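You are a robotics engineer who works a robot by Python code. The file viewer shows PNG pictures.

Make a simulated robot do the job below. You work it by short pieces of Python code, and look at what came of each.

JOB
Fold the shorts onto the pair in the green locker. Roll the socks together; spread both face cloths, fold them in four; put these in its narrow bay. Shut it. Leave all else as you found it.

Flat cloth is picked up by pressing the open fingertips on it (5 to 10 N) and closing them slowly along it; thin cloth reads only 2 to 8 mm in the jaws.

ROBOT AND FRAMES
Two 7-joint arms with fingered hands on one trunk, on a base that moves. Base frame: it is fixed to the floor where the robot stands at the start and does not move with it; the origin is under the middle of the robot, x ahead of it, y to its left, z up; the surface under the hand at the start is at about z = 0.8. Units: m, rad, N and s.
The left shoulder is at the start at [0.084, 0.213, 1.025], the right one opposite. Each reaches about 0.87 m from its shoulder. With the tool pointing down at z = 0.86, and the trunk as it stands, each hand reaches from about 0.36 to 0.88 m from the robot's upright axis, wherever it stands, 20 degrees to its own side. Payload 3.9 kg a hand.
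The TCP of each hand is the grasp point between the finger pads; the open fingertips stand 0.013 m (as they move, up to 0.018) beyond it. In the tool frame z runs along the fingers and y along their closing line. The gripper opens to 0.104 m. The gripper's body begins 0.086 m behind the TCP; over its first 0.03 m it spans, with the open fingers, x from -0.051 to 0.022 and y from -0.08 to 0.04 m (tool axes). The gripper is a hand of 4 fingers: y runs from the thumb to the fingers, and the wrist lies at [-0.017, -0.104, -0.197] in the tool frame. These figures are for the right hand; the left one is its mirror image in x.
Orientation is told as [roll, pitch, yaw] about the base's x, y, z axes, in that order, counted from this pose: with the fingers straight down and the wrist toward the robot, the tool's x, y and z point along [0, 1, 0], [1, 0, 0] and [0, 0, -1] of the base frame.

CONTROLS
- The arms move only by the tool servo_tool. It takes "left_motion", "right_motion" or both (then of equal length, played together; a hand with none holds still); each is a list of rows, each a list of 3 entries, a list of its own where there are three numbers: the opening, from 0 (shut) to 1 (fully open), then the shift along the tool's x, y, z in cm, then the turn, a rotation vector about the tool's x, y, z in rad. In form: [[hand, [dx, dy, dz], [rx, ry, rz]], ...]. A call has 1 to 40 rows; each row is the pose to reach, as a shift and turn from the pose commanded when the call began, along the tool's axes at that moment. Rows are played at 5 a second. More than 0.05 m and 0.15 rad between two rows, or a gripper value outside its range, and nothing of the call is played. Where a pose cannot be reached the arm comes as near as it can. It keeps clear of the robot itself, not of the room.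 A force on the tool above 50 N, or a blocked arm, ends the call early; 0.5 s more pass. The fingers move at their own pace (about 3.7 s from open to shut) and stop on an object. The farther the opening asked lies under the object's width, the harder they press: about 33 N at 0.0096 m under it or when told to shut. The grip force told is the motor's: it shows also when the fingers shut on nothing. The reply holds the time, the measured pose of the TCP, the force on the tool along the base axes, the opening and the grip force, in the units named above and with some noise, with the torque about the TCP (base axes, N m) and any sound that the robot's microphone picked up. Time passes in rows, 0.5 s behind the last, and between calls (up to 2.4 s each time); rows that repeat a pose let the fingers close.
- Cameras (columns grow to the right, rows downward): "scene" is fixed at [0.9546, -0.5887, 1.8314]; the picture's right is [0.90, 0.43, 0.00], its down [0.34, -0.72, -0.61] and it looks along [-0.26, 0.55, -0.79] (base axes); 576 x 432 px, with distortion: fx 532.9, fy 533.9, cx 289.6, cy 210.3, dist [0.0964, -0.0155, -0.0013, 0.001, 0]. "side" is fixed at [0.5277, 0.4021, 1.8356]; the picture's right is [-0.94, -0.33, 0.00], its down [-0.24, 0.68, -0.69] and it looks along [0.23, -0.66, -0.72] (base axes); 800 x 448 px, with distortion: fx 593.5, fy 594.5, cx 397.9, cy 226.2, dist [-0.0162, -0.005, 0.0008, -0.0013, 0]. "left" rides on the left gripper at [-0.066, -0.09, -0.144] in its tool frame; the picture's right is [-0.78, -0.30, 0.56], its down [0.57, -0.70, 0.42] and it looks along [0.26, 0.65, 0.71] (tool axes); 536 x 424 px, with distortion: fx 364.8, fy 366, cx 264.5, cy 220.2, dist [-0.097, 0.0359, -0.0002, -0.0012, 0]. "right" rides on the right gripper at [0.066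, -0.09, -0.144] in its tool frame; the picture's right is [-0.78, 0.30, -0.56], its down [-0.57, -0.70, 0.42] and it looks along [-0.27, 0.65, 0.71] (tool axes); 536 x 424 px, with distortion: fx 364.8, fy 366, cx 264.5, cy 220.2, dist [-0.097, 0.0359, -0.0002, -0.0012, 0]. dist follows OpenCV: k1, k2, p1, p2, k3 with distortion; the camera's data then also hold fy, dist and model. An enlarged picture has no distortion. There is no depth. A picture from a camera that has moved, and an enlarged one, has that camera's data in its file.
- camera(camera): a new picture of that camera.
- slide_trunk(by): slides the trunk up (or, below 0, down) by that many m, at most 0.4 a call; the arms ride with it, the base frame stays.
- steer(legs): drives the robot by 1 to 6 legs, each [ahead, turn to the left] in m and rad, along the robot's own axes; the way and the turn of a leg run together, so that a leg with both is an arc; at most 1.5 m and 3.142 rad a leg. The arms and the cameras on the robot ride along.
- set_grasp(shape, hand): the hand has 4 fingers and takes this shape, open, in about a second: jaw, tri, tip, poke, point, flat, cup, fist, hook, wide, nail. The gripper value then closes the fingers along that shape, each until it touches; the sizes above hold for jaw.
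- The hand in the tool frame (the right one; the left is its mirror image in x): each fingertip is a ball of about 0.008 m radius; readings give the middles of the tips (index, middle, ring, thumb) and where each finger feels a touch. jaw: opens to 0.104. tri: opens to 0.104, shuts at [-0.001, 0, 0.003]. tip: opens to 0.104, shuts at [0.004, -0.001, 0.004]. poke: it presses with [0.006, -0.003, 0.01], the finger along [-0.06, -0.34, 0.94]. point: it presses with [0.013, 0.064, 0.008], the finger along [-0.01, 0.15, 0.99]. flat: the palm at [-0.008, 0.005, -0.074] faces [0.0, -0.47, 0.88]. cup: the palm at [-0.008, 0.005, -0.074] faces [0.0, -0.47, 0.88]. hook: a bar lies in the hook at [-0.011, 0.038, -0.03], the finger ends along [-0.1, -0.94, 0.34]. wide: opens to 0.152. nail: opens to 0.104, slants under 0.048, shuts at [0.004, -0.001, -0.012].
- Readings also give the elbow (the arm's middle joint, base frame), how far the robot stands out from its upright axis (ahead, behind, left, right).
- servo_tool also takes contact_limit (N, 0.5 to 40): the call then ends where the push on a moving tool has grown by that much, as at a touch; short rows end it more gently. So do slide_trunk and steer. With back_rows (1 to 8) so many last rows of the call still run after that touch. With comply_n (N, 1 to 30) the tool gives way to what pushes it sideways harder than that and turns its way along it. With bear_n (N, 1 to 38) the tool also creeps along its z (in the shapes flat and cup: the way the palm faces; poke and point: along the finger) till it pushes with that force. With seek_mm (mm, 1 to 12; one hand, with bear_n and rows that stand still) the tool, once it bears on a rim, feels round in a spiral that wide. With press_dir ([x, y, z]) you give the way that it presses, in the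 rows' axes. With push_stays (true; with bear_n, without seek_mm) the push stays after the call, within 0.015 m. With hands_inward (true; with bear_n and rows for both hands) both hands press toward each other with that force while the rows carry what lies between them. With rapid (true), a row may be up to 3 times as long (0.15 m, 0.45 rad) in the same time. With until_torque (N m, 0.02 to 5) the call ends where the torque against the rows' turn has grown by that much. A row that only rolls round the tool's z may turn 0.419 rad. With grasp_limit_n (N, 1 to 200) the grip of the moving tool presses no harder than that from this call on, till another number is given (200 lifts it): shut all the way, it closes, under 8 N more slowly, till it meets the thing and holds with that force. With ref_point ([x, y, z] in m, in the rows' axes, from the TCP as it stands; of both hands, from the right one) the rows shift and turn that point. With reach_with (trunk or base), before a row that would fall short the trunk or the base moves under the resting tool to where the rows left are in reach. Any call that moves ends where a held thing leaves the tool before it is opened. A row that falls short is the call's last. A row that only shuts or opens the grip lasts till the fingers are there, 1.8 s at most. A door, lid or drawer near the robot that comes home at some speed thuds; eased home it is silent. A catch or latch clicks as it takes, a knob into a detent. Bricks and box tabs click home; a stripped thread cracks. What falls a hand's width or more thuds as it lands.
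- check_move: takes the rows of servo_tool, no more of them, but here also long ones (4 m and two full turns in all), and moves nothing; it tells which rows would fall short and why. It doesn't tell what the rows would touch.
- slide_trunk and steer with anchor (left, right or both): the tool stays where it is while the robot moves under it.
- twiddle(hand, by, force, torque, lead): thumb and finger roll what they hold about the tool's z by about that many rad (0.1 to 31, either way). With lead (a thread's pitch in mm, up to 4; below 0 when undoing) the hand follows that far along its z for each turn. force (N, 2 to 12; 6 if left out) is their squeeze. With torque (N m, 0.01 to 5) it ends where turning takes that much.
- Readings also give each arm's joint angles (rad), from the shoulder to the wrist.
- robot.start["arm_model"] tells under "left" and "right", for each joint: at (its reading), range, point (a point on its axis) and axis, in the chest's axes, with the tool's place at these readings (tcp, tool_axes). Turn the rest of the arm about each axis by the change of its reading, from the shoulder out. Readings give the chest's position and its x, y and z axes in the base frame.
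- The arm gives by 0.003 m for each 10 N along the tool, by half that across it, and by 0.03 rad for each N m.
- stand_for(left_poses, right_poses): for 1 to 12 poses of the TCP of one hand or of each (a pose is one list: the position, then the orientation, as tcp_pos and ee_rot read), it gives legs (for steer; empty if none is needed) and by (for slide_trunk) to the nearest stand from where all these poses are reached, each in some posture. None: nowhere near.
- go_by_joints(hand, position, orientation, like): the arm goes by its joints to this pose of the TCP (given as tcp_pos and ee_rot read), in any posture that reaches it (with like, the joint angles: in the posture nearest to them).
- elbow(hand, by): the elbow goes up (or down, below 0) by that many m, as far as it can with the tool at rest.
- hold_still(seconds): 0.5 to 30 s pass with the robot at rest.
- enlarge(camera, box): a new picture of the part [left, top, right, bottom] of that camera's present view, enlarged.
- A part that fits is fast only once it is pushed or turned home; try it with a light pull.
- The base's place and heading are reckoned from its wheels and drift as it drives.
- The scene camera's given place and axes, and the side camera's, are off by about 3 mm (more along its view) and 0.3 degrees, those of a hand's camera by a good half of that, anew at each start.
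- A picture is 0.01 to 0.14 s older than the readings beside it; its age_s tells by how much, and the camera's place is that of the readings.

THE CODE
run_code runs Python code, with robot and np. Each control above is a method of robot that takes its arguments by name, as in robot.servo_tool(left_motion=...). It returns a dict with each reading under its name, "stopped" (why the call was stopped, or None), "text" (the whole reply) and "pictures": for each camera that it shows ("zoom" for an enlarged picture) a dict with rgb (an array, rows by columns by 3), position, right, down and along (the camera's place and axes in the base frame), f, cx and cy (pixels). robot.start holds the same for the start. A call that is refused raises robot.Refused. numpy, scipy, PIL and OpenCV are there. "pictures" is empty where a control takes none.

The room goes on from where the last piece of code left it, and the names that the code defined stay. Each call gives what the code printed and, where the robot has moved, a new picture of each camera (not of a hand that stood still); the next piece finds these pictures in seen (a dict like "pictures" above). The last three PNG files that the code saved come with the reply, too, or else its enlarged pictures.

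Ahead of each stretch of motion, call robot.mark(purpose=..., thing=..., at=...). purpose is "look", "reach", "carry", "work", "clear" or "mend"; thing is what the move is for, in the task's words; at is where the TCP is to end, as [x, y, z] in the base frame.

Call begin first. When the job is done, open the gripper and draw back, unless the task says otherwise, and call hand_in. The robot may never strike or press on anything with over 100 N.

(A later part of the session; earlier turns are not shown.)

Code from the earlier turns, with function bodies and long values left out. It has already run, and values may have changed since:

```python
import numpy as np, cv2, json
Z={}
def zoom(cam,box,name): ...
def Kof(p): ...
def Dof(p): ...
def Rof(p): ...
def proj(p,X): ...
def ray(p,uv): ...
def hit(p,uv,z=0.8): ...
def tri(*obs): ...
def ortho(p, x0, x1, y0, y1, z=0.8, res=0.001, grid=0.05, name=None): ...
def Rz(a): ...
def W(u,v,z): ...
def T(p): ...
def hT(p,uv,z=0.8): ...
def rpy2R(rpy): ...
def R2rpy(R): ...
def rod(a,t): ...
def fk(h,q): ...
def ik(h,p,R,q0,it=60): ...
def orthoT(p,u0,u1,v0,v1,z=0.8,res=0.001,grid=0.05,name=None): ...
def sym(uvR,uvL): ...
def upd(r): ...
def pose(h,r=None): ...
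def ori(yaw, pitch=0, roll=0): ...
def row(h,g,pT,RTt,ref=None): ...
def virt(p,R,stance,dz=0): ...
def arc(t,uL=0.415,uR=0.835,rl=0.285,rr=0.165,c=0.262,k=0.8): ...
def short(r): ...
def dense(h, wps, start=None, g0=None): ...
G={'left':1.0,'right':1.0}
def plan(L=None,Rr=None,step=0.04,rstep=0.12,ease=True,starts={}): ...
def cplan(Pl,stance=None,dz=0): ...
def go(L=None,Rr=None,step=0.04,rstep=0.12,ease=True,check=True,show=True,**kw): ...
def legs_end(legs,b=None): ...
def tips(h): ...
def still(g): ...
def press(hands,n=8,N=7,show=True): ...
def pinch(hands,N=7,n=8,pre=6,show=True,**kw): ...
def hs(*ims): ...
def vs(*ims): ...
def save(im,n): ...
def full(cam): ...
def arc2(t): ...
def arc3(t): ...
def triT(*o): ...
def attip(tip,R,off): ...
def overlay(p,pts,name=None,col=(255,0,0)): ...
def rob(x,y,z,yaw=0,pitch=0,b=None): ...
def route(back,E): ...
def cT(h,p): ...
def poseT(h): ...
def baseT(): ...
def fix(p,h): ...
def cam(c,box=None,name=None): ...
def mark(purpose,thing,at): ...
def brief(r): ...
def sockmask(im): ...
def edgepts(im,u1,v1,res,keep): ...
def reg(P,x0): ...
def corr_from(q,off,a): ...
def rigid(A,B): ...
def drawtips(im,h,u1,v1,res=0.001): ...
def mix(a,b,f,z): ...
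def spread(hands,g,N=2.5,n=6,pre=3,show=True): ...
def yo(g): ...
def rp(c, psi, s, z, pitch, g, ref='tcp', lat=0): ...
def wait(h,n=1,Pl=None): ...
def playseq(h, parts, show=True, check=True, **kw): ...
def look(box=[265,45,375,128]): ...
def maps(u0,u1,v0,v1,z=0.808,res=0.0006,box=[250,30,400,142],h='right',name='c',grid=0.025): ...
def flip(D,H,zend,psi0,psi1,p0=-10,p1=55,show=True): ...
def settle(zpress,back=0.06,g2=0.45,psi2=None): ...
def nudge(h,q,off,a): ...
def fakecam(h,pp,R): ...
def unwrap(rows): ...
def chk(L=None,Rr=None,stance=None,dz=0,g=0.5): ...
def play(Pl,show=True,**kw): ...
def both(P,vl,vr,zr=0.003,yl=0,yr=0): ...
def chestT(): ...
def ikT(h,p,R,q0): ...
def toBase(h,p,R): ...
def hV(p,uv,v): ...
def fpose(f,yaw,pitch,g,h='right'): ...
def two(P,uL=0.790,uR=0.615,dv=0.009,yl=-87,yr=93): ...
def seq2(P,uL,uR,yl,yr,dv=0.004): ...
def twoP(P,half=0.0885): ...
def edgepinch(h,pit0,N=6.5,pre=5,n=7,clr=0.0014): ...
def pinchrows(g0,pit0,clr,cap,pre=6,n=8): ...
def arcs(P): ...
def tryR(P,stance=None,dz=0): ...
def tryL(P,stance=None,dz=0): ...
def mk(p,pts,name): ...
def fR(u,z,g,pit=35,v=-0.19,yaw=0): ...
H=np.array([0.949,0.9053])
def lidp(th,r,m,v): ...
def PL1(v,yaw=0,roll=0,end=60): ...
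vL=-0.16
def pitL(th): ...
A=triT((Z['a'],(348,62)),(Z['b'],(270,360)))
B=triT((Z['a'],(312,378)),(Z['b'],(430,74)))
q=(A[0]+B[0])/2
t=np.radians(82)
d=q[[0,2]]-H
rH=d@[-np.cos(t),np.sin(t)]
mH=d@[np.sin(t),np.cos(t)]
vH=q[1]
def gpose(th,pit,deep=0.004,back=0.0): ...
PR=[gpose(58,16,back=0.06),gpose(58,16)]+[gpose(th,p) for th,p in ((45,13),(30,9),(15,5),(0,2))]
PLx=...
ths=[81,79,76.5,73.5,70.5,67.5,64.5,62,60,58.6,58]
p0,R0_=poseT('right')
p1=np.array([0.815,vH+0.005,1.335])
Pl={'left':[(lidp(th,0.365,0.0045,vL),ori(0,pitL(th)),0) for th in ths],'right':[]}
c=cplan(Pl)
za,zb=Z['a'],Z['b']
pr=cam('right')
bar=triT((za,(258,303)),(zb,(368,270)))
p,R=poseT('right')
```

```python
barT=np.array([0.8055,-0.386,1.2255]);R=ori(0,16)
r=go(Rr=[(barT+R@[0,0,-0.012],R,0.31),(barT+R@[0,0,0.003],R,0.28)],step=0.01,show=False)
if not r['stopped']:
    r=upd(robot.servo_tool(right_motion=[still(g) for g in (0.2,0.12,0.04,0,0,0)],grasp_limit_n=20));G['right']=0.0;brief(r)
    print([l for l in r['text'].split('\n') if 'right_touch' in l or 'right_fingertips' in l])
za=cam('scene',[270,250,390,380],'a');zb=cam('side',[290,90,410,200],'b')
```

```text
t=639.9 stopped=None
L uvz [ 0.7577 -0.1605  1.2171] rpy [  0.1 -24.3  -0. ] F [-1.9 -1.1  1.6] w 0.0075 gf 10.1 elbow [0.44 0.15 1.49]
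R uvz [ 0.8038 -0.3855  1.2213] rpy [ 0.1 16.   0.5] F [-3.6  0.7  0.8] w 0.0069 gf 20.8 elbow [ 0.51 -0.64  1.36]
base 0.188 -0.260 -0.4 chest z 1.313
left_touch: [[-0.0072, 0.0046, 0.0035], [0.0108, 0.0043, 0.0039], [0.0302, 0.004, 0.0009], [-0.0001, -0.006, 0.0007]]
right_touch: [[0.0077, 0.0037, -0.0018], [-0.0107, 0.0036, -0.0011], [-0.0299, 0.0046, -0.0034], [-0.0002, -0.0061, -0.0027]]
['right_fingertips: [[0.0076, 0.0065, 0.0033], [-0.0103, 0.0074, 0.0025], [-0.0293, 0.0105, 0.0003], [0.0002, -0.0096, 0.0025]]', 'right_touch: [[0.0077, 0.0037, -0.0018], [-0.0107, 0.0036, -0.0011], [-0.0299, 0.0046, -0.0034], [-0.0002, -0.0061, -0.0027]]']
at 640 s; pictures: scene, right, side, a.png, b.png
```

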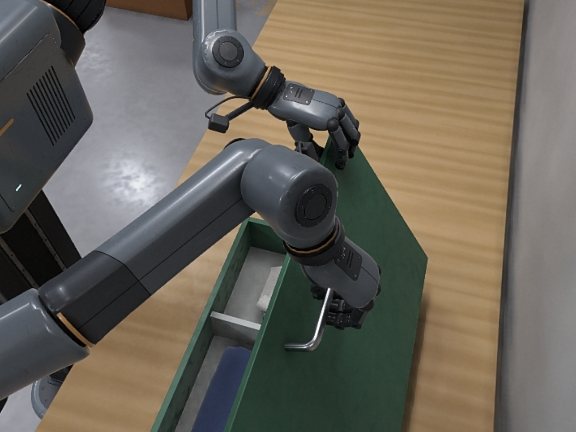

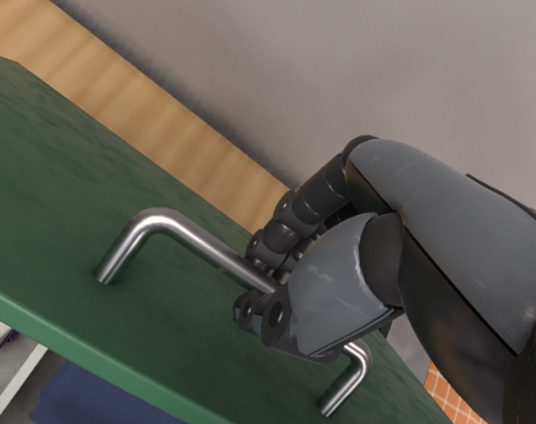

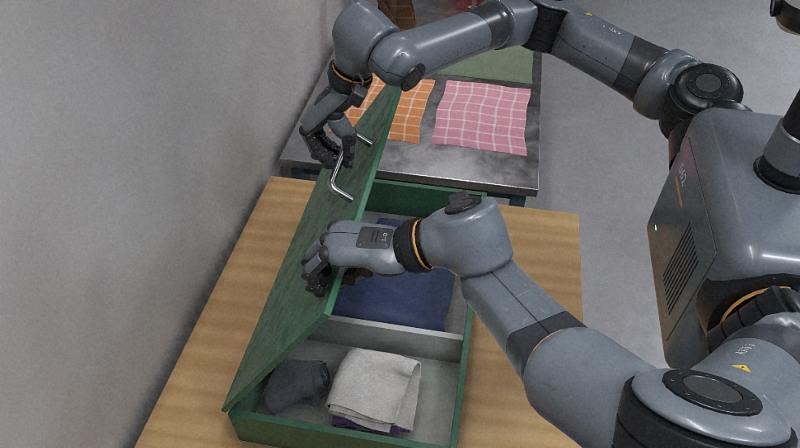

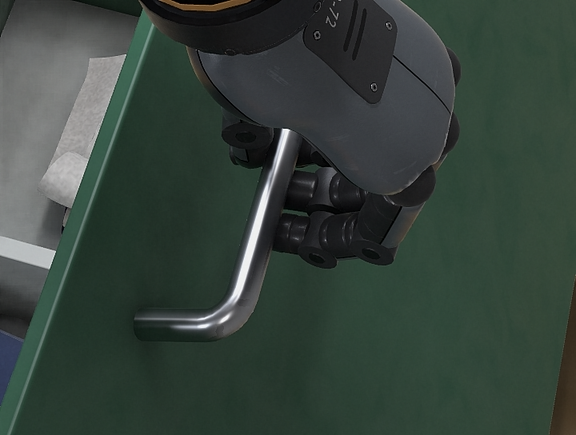

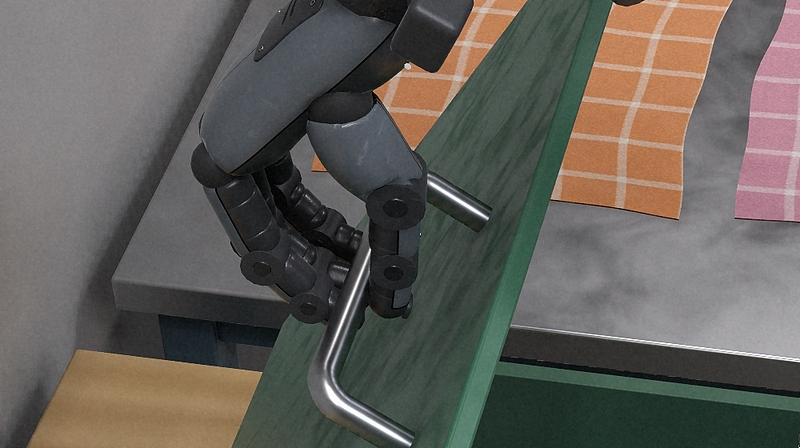

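```python
mark('clear','lid of the locker, top edge',[0.70,0.05,1.25])
Pl={'left':[(lidp(58,rr,0.0045,vL)+[0,dv,0],ori(y,p),g) for rr,dv,y,p,g in [(0.365,0,0,-24,0.16),(0.366,0,0,-24,0.26),(0.372,0,0,-24,0.36),(0.387,0.002,-1,-24,0.42),(0.407,0.008,-3,-23,0.45),(0.425,0.025,-7,-21,0.45)]]}
c=cplan(Pl);print(c)
if not c:r=play(Pl)
p,R=poseT('right');bt=p+R@np.array([0,-0.001,-0.006]);Ht=np.array([0.9465,0.909]);d=bt[[0,2]]-Ht;rB=np.linalg.norm(d);ph0=np.degrees(np.arctan2(d[1],-d[0]));print(bt,rB,ph0)
def hpose(th):
    ph=np.radians(th+8.62);pit=float(np.interp(th,[0,57.3],[2,16]));Rr_=ori(0,pit)
    return (np.array([Ht[0]-rB*np.cos(ph),bt[1],Ht[1]+rB*np.sin(ph)])-Rr_@np.array([0,-0.001,-0.006]),Rr_,0.0)
print(hpose(ph0-8.62)[0],hpose(0)[0])
```

```text
t=641.6 stopped=None
L uvz [ 0.7289 -0.1339  1.2673] rpy [ -0.4 -20.7  -6.8] F [-0.4  0.7 -0.3] w 0.0456 gf 0.1 elbow [0.37 0.19 1.48]
R uvz [ 0.8044 -0.3851  1.2198] rpy [ 0.1 16.2  0.3] F [-4.   0.3  0.3] w 0.0027 gf 20.1 elbow [ 0.51 -0.64  1.36]
base 0.188 -0.260 -0.4 chest z 1.312
right_touch: [[0.0066, 0.0062, -0.0048], [-0.0102, 0.0034, -0.0052], [-0.0296, 0.0054, -0.0048], [0.0004, -0.0029, -0.0064]]
[ 0.8051 -0.3852  1.2258] 0.3469714254097237 65.94581266322598
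[ 0.8044 -0.3852  1.2198] [ 0.6042 -0.3852  0.955 ]
at 642 s; pictures: scene, right, left, side
```

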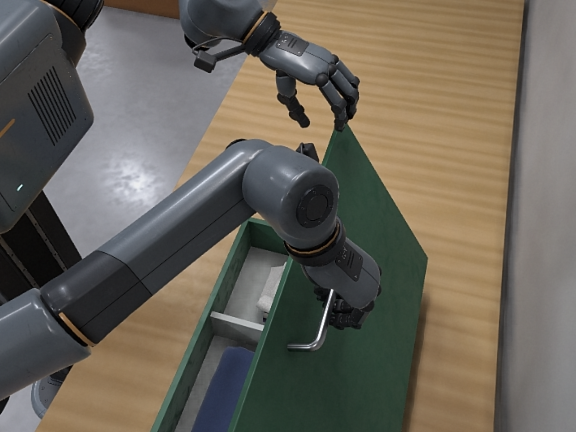

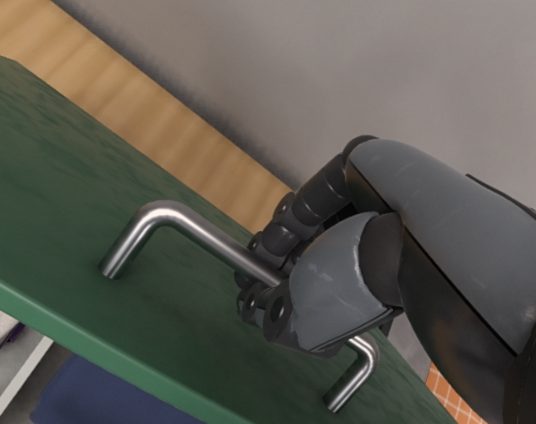

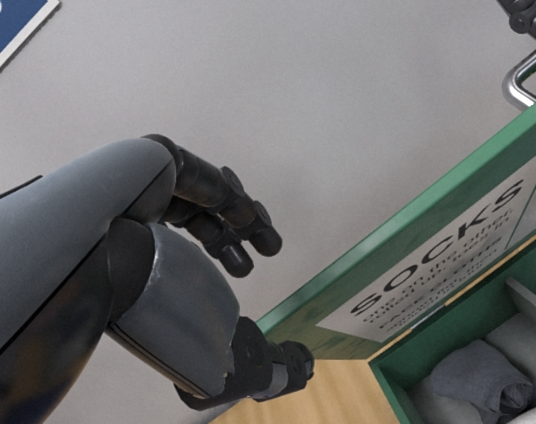

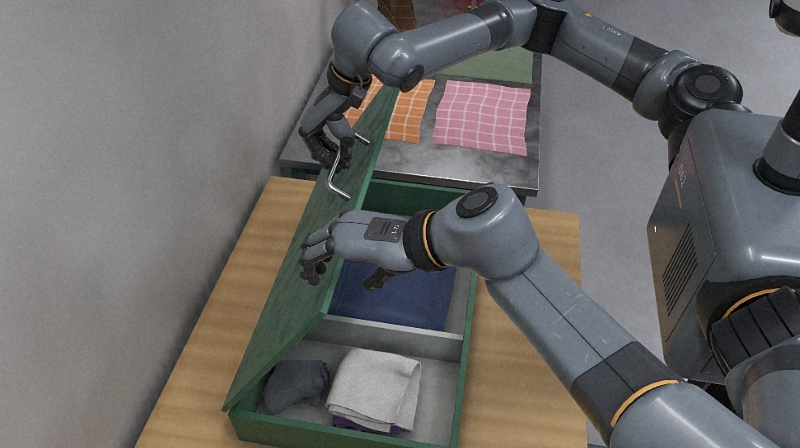

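```python
off=np.array([0,0.0005,-0.0105])
p,R=poseT('right');bt=p+R@off;d=bt[[0,2]]-Ht;rB=np.linalg.norm(d);ph0=np.degrees(np.arctan2(d[1],-d[0]));print(bt,rB,ph0)
def hpose(th):
    ph=np.radians(th+8.62);pit=float(np.interp(th,[0,57.3],[2,16]));Rr_=ori(0,pit)
    return (np.array([Ht[0]-rB*np.cos(ph),bt[1],Ht[1]+rB*np.sin(ph)])-Rr_@off,Rr_,0.0)
mark('work','shut the lid by its handle',hpose(0)[0])
t0=ph0-8.62
ths=[t0-0.3,t0-1.2,t0-3]+list(np.linspace(t0-6,13,13))+[10.5,8.6,7.5,7]
pl0,_=poseT('left');pl1=np.array([0.68,0.12,1.22]);n=len(ths);Lr=[]
for i in range(n):
    s=min(1,(i+1)/13);s=1-(1-s)**1.6
    Lr.append((pl0+(pl1-pl0)*s+np.array([-0.012,0,0.035])*np.sin(np.pi*s),ori(-7-28*s,-21+16*s),0.45+0.25*s))
Pl={'left':Lr,'right':[hpose(t) for t in ths]}
c=cplan(Pl);print(c)
if not c:r=play(Pl)
zb=cam('side',[380,170,560,448],'b')
```

```text
[ 0.8078 -0.3851  1.2297] 0.34945894437709896 66.61037660462895

t=646.2 stopped=None
L uvz [0.681  0.1207 1.2199] rpy [  0.1  -5.3 -34.8] F [-0.2  1.   0.1] w 0.0711 gf 0.0 elbow [0.24 0.23 1.37]
R uvz [ 0.6108 -0.3846  0.9924] rpy [-0.2  3.5  0. ] F [-1.1  3.4  0.7] w 0.0003 gf 19.6 elbow [ 0.39 -0.72  1.22]
base 0.188 -0.260 -0.4 chest z 1.312
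right_touch: [[0.0083, 0.0077, -0.0117], -, [-0.0301, 0.0039, -0.0076], [0.0006, -0.0026, -0.0037]]
at 646 s; pictures: scene, right, left, side, b.png
```

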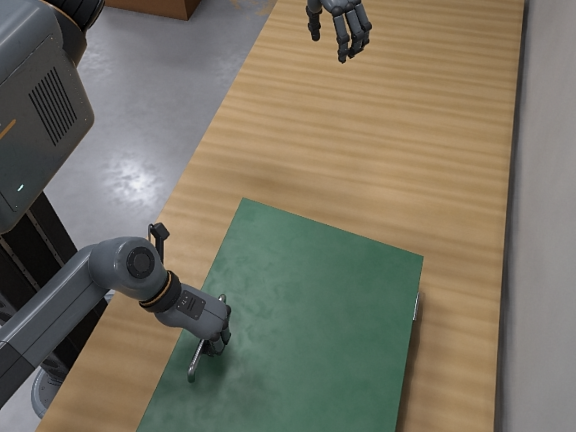

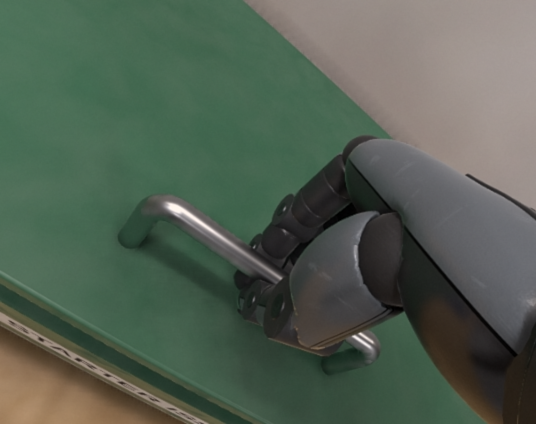

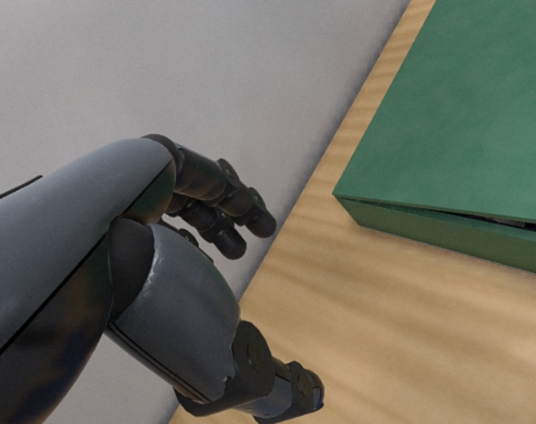

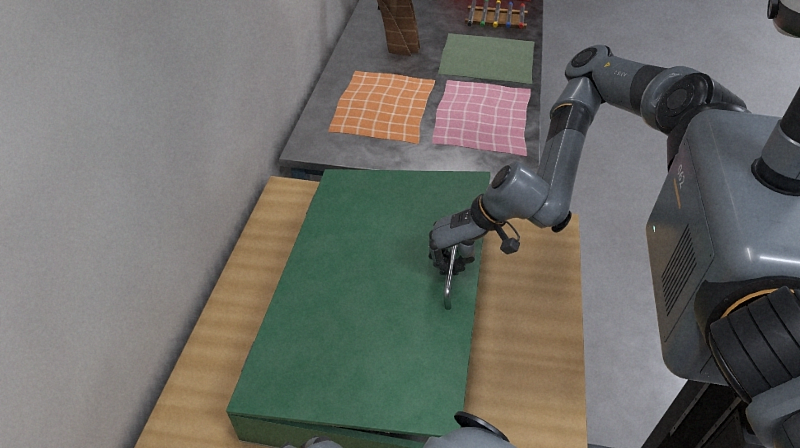

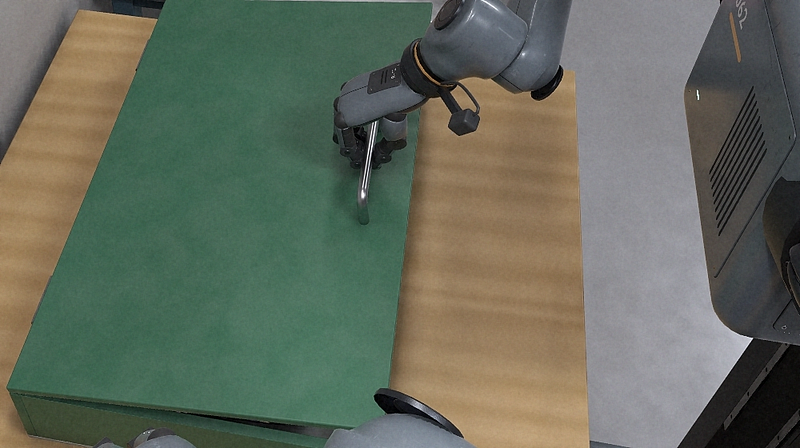

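```python
Pl={'right':[hpose(t) for t in (6,5,4,3,2.2,1.5,0.9,0.4,0,-0.4,-0.8,-1.2,-1.6,-2.0)]}
c=cplan(Pl);print(c)
if not c:r=play(Pl,contact_limit=6)
print(r['text'][:300])
pl=cam('left',[310,160,536,300],'a');pr=cam('right',[0,230,280,424],'b')
```

```text
t=649.0 stopped=stopped in row 11 (right hand): the force on the tool changed by as much as was asked; the commanded pose now lies on the row's line, as far along as the tool got
L uvz [0.6822 0.1203 1.2199] rpy [  0.1  -5.3 -34.8] F [-0.1  1.6 -0.4] w 0.0711 gf 0.1 elbow [0.24 0.23 1.37]
R uvz [ 0.6017 -0.3845  0.9503] rpy [ 0.1  1.9 -0.1] F [ 1.2  3.1 -0.7] w 0.0000 gf 20.0 elbow [ 0.37 -0.72  1.2 ]
base 0.188 -0.260 -0.4 chest z 1.312
right_touch: [[0.0074, 0.0079, -0.0106], -, [-0.0296, 0.0061, -0.0079], [0.0006, -0.0015, -0.0043]]
stopped in row 11 (right hand): the force on the tool changed by as much as was asked; the commanded pose now lies on the row's line, as far along as the tool got
time: 649.0
left_tcp_pos: [0.6351, 0.2457, 1.2199]
left_ee_rot: [0.002, -0.093, -0.414]
left_wrist_force: [-0.3, 1.6, -0.4]
left_moment: [-0.22, -0.05, -0.11]
left_width: 0.0711
left_gripper_force: 0.1
left_shape: jaw
left_fingertips: [[-0.0102, 0.043, 0.004], [0.011, 0.0444, 0.0043], [0.0332, 0.042
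at 649 s; pictures: scene, right, side, a.png, b.png
```

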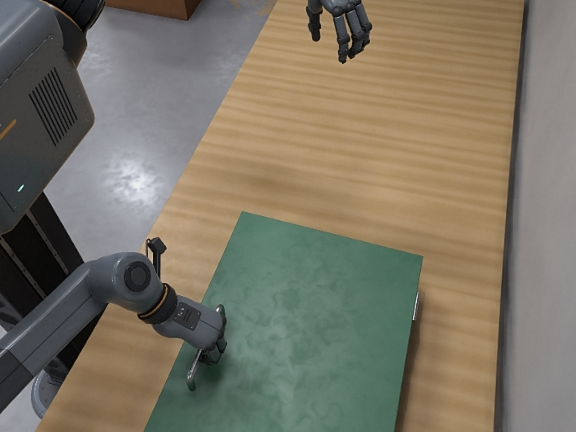

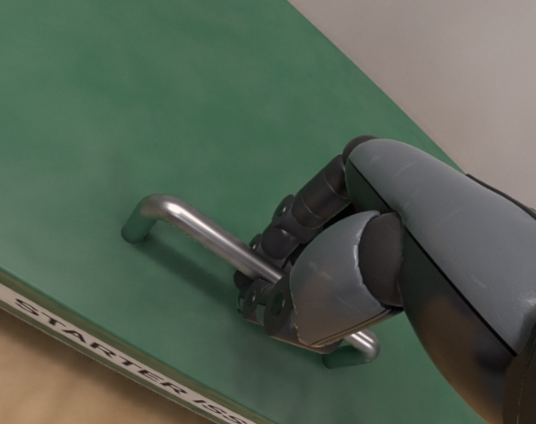

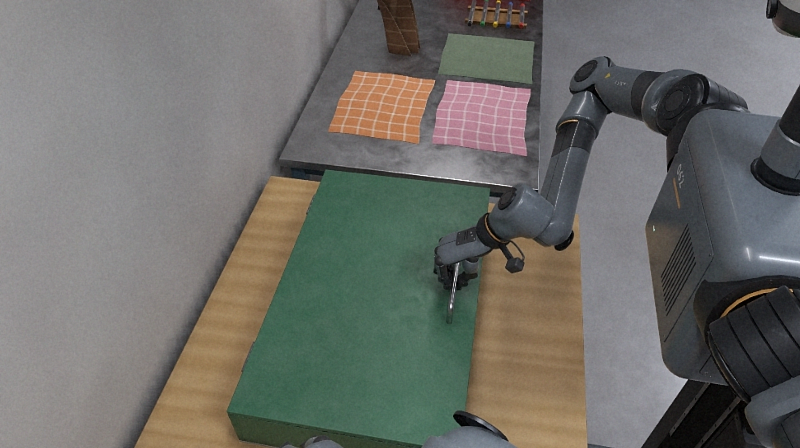

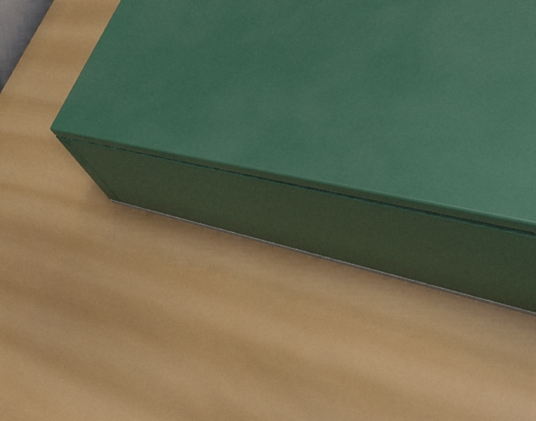

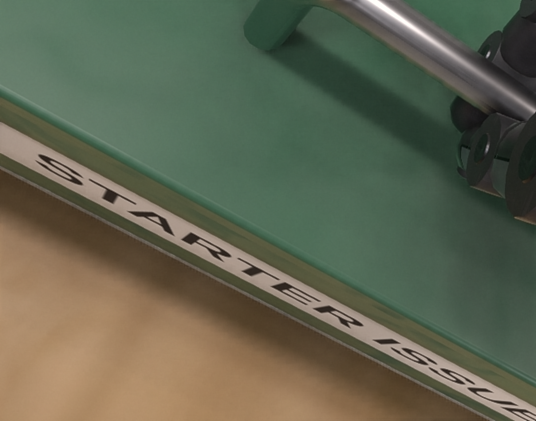

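```python
print(poseT('right'), poseT('left'), G)
```

```text
(array([ 0.6017, -0.3845,  0.9503]), array([[ 0.001 ,  0.9995, -0.033 ],
       [ 1.    , -0.0009,  0.002 ],
       [ 0.002 , -0.033 , -0.9995]])) (array([0.6822, 0.1203, 1.2199]), array([[ 0.5706,  0.8175,  0.0774],
       [ 0.8212, -0.5683, -0.0514],
       [ 0.002 ,  0.0929, -0.9957]])) {'left': 0.7, 'right': 0.0}
at 649 s; pictures: none, as the robot has not moved
```

```python
a=cam('scene',name='sc');b=cam('side',name='si');c=cam('left',name='le')
```

```text
at 649 s; pictures: sc.png, si.png, le.png
```

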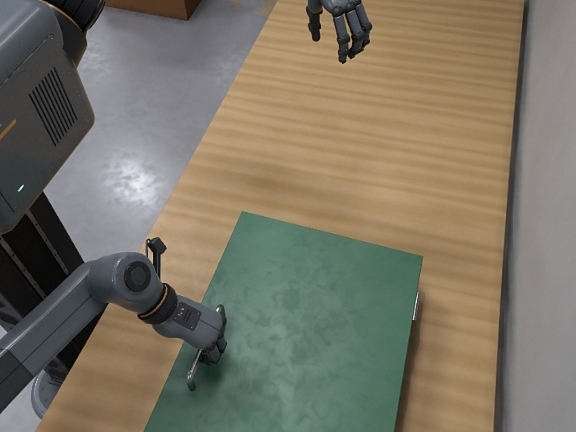

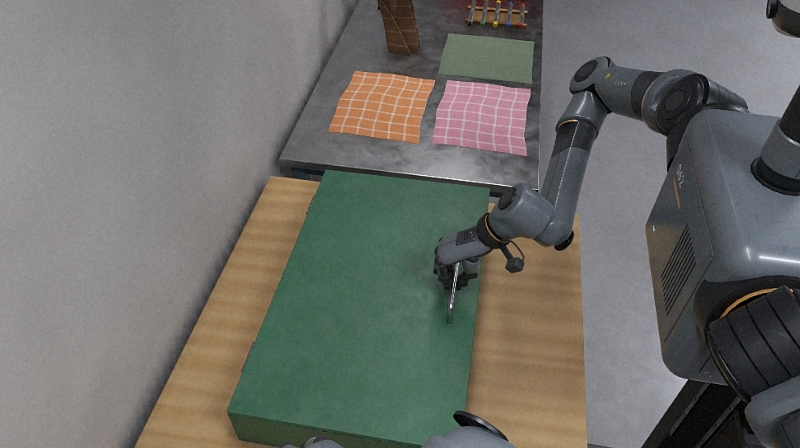

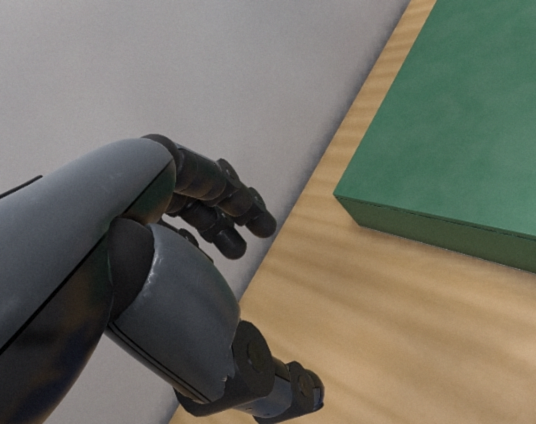

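```python
a=cam('right',name='ri');b=cam('side',[220,380,480,448],name='si');c=cam('left',[400,170,536,280],name='le')
```

```text
at 649 s; pictures: ri.png, si.png, le.png
```

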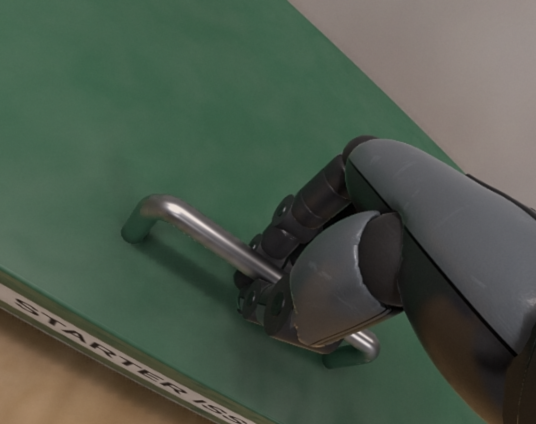

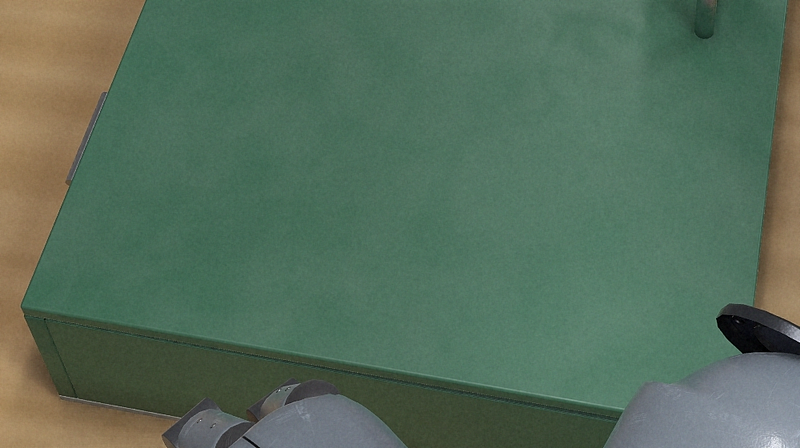

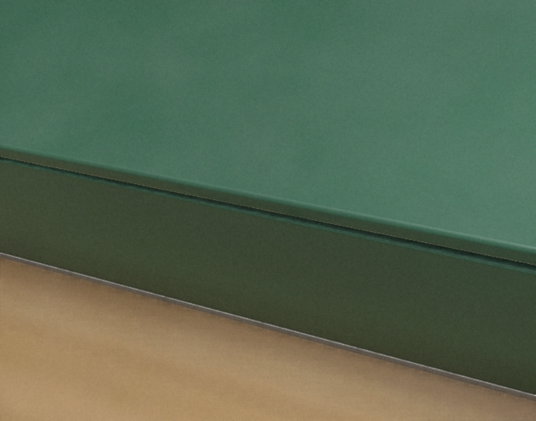

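```python
a=cam('right',[0,250,130,353],name='ri');b=cam('side',[370,410,450,448],name='si');c=cam('left',[490,212,536,248],name='le')
```

```text
at 649 s; pictures: ri.png, si.png, le.png
```

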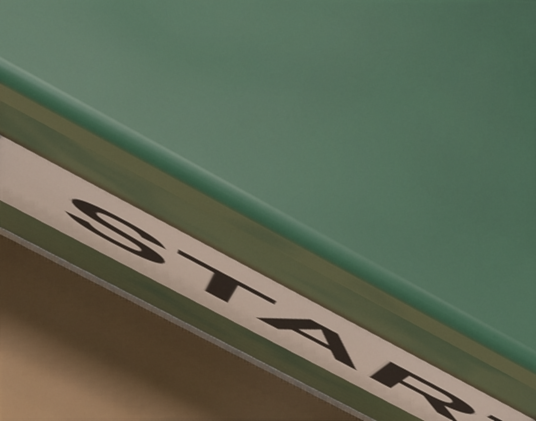

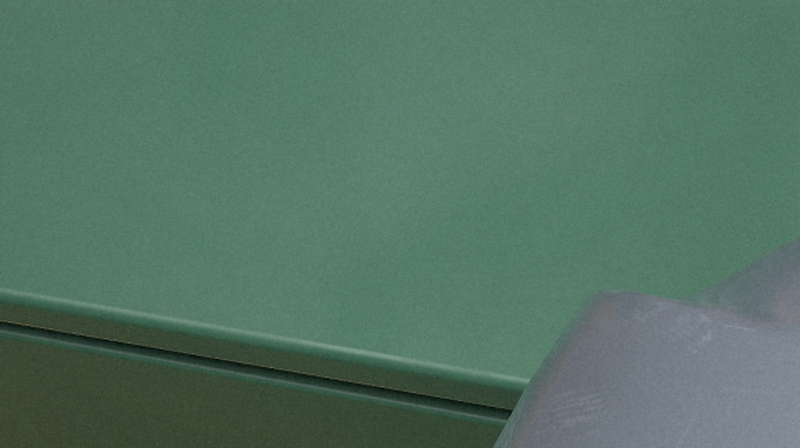

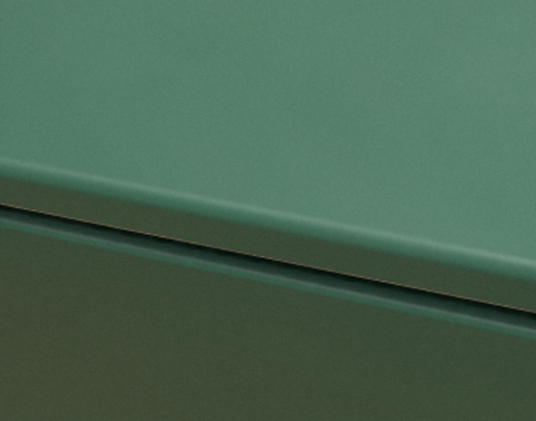

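```python
p,R=poseT('right')
print(hT(Z['le'],(530,325),0.903))
mark('work','locker lid',p-[0,0,0.008])
rows=[(p-np.array([0,0,0.002*k]),R,0.0) for k in range(1,7)]
r=play({'right':rows},contact_limit=10)
c=cam('left',[490,212,536,248],name='le');b=cam('side',[370,410,450,448],name='si')
```

```text
[ 0.648  -0.0859  0.903 ]
t=651.2 stopped=None
L uvz [0.6818 0.1203 1.22  ] rpy [  0.1  -5.3 -34.8] F [ 0.   1.4 -0.5] w 0.0711 gf 0.0 elbow [0.24 0.23 1.37]
R uvz [ 0.6003 -0.3861  0.9417] rpy [ 0.1  2.  -0.1] F [2.7 1.  0.4] w 0.0000 gf 20.2 elbow [ 0.37 -0.72  1.2 ]
base 0.188 -0.260 -0.4 chest z 1.312
right_touch: [[0.0089, 0.0088, -0.0151], -, -, -]
at 651 s; pictures: scene, right, side, le.png, si.png
```

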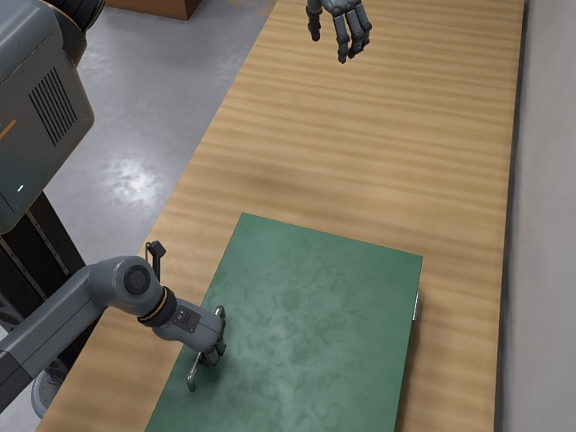

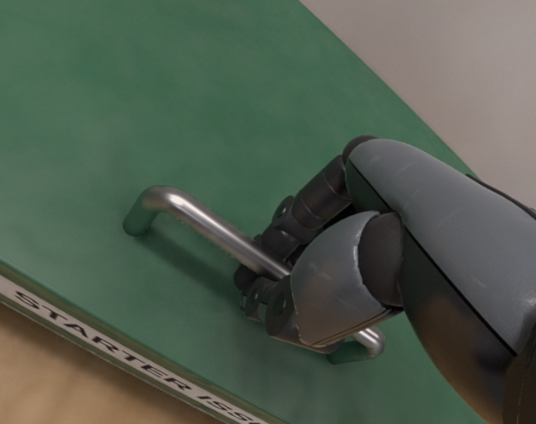

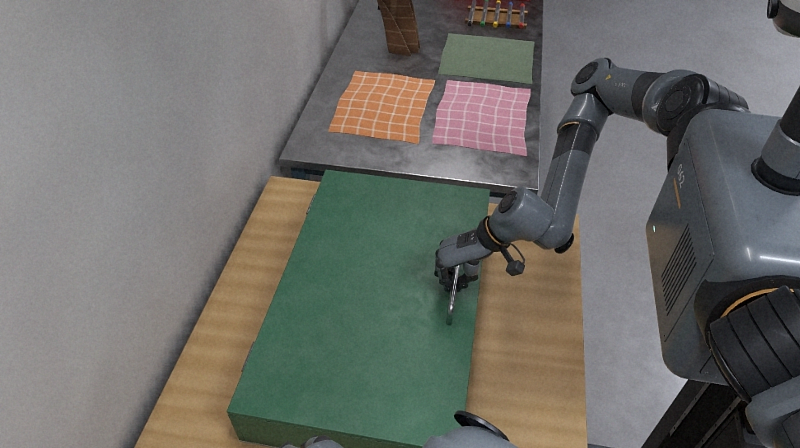

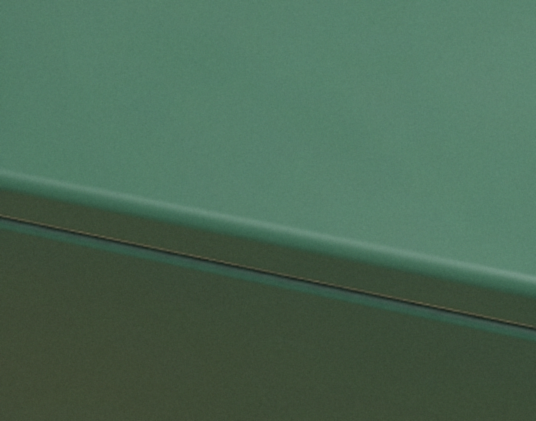

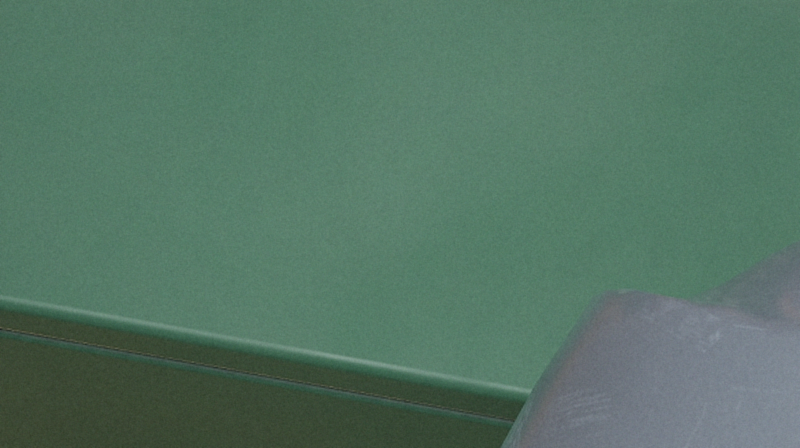

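```python
p,R=poseT('right')
goal=p+np.array([-0.08,0,0.16])
mark('clear','locker lid',goal)
r=play({'right':[(p,R,0.55)]*3})
print(r['right_width'])
if not r['stopped'] and r['right_width']>0.04:
    r=go(Rr=[(p+np.array([0,0,0.06]),R,0.6),(goal,R,0.7)],step=0.03)
c=cam('left',[490,212,536,248],name='le');b=cam('side',[220,380,480,448],name='si')
```

```text
t=653.4 stopped=None
L uvz [0.6809 0.1205 1.2203] rpy [  0.1  -5.3 -34.8] F [-0.   1.3 -0.5] w 0.0711 gf 0.2 elbow [0.24 0.23 1.37]
R uvz [ 0.5988 -0.3864  0.942 ] rpy [ 0.2  1.9 -0.1] F [-0.6  0.3  0.7] w 0.0567 gf 0.0 elbow [ 0.37 -0.72  1.2 ]
base 0.188 -0.260 -0.4 chest z 1.312
0.0567
Traceback (most recent call last):
  File "code230", line 7, in <module>
    r=go(Rr=[(p+np.array([0,0,0.06]),R,0.6),(goal,R,0.7)],step=0.03)
  File "code10", line 58, in go
    if c: raise RuntimeError('not played: '+c)
          ^^^^^^^^^^^^^^^^^^^^^^^^^^^^^^^^^^^^
RuntimeError: not played: R:row 6, 7, 8, 9 (row 6: the arm would meet the robot's body; short by 0.025 m and 0.0 rad; the last pose is in
at 653 s; pictures: scene, right, side
```

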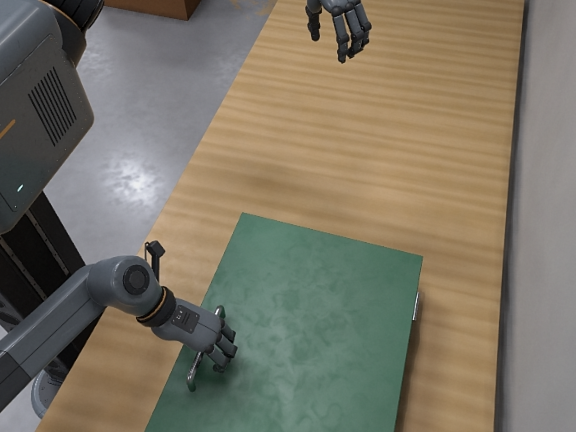

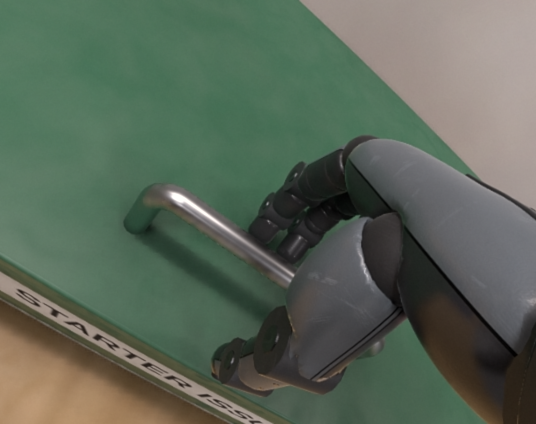

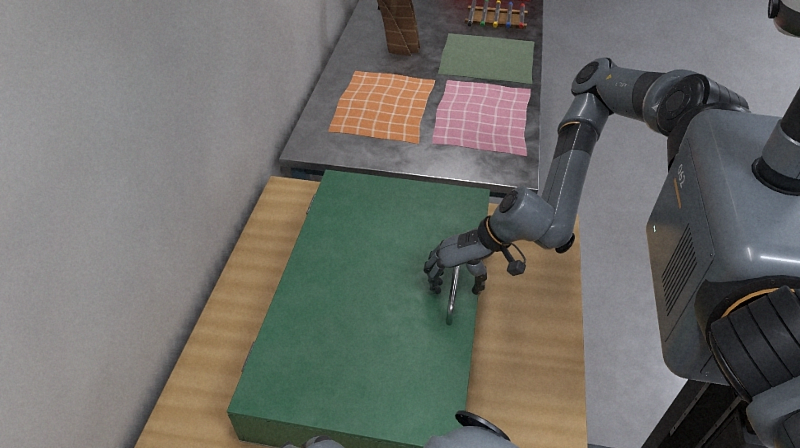

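```python
p,R=poseT('right')
for d in ([0,0,0.18],[0.02,-0.02,0.18],[0.03,-0.05,0.18],[0.02,0,0.15]):
    goal=p+np.array(d)
    wp=[(p+np.array([0,0,0.05]),R,0.6),(goal,R,0.7)]
    c=cplan(plan(None,wp,0.03,0.12,True))
    print(d,c)
    if not c: break
if not c:
    mark('clear','locker lid',goal)
    r=go(Rr=wp,step=0.03)
c=cam('left',[490,212,536,248],name='le');b=cam('side',[220,380,480,448],name='si')
```

```text
[0, 0, 0.18] R:row 8, 9 (row 8: the arm would meet the robot's body; short by 0.005 m and 0.0 rad; another posture of the arm
[0.02, -0.02, 0.18] R:row 8, 9 (row 8: joint 4, 6 at its end (1 is at the shoulder); short by 0.006 m and 0.0 rad; another posture o
[0.03, -0.05, 0.18] 
t=655.7 stopped=None
L uvz [0.6809 0.12   1.2208] rpy [  0.1  -5.3 -34.8] F [ 0.1  1.  -0.2] w 0.0711 gf 0.0 elbow [0.24 0.23 1.37]
R uvz [ 0.6288 -0.4366  1.1223] rpy [-0.1  1.8  0. ] F [-0.4  0.4  0.1] w 0.0726 gf 0.0 elbow [ 0.35 -0.57  1.05]
base 0.188 -0.260 -0.4 chest z 1.312
at 656 s; pictures: scene, right, side, le.png, si.png
```

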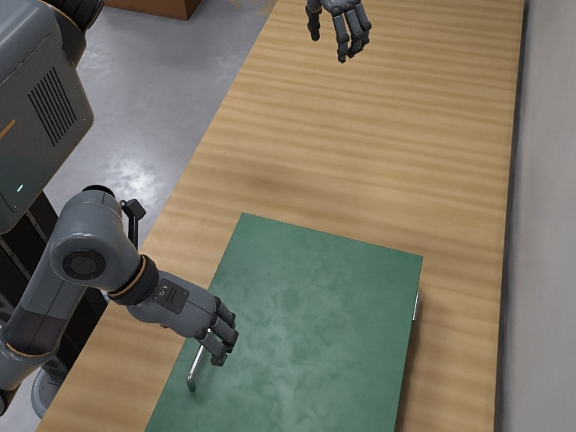

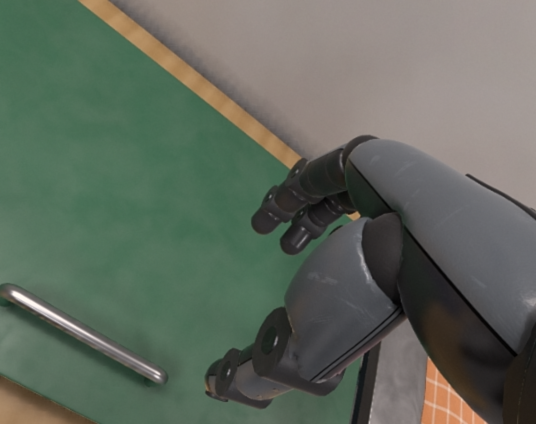

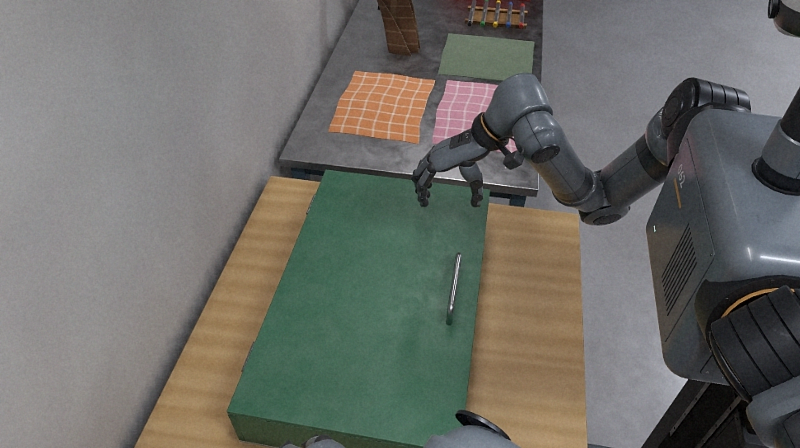

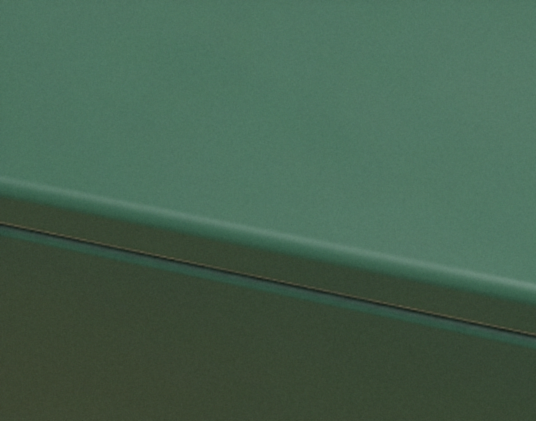

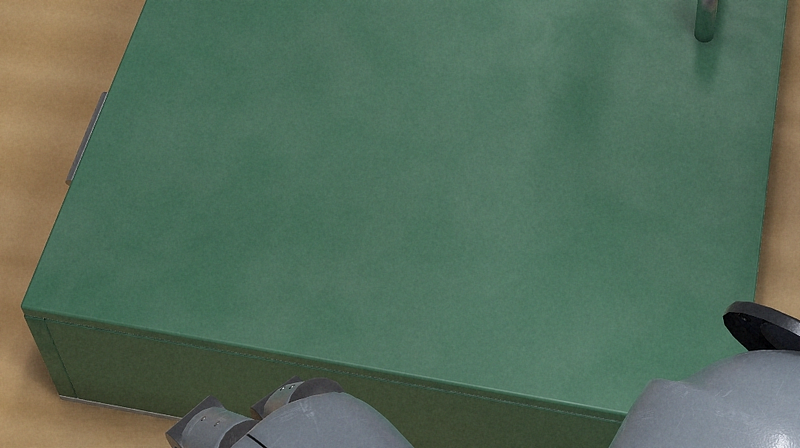

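Request:
hand_in()

```text
Handed in.
```

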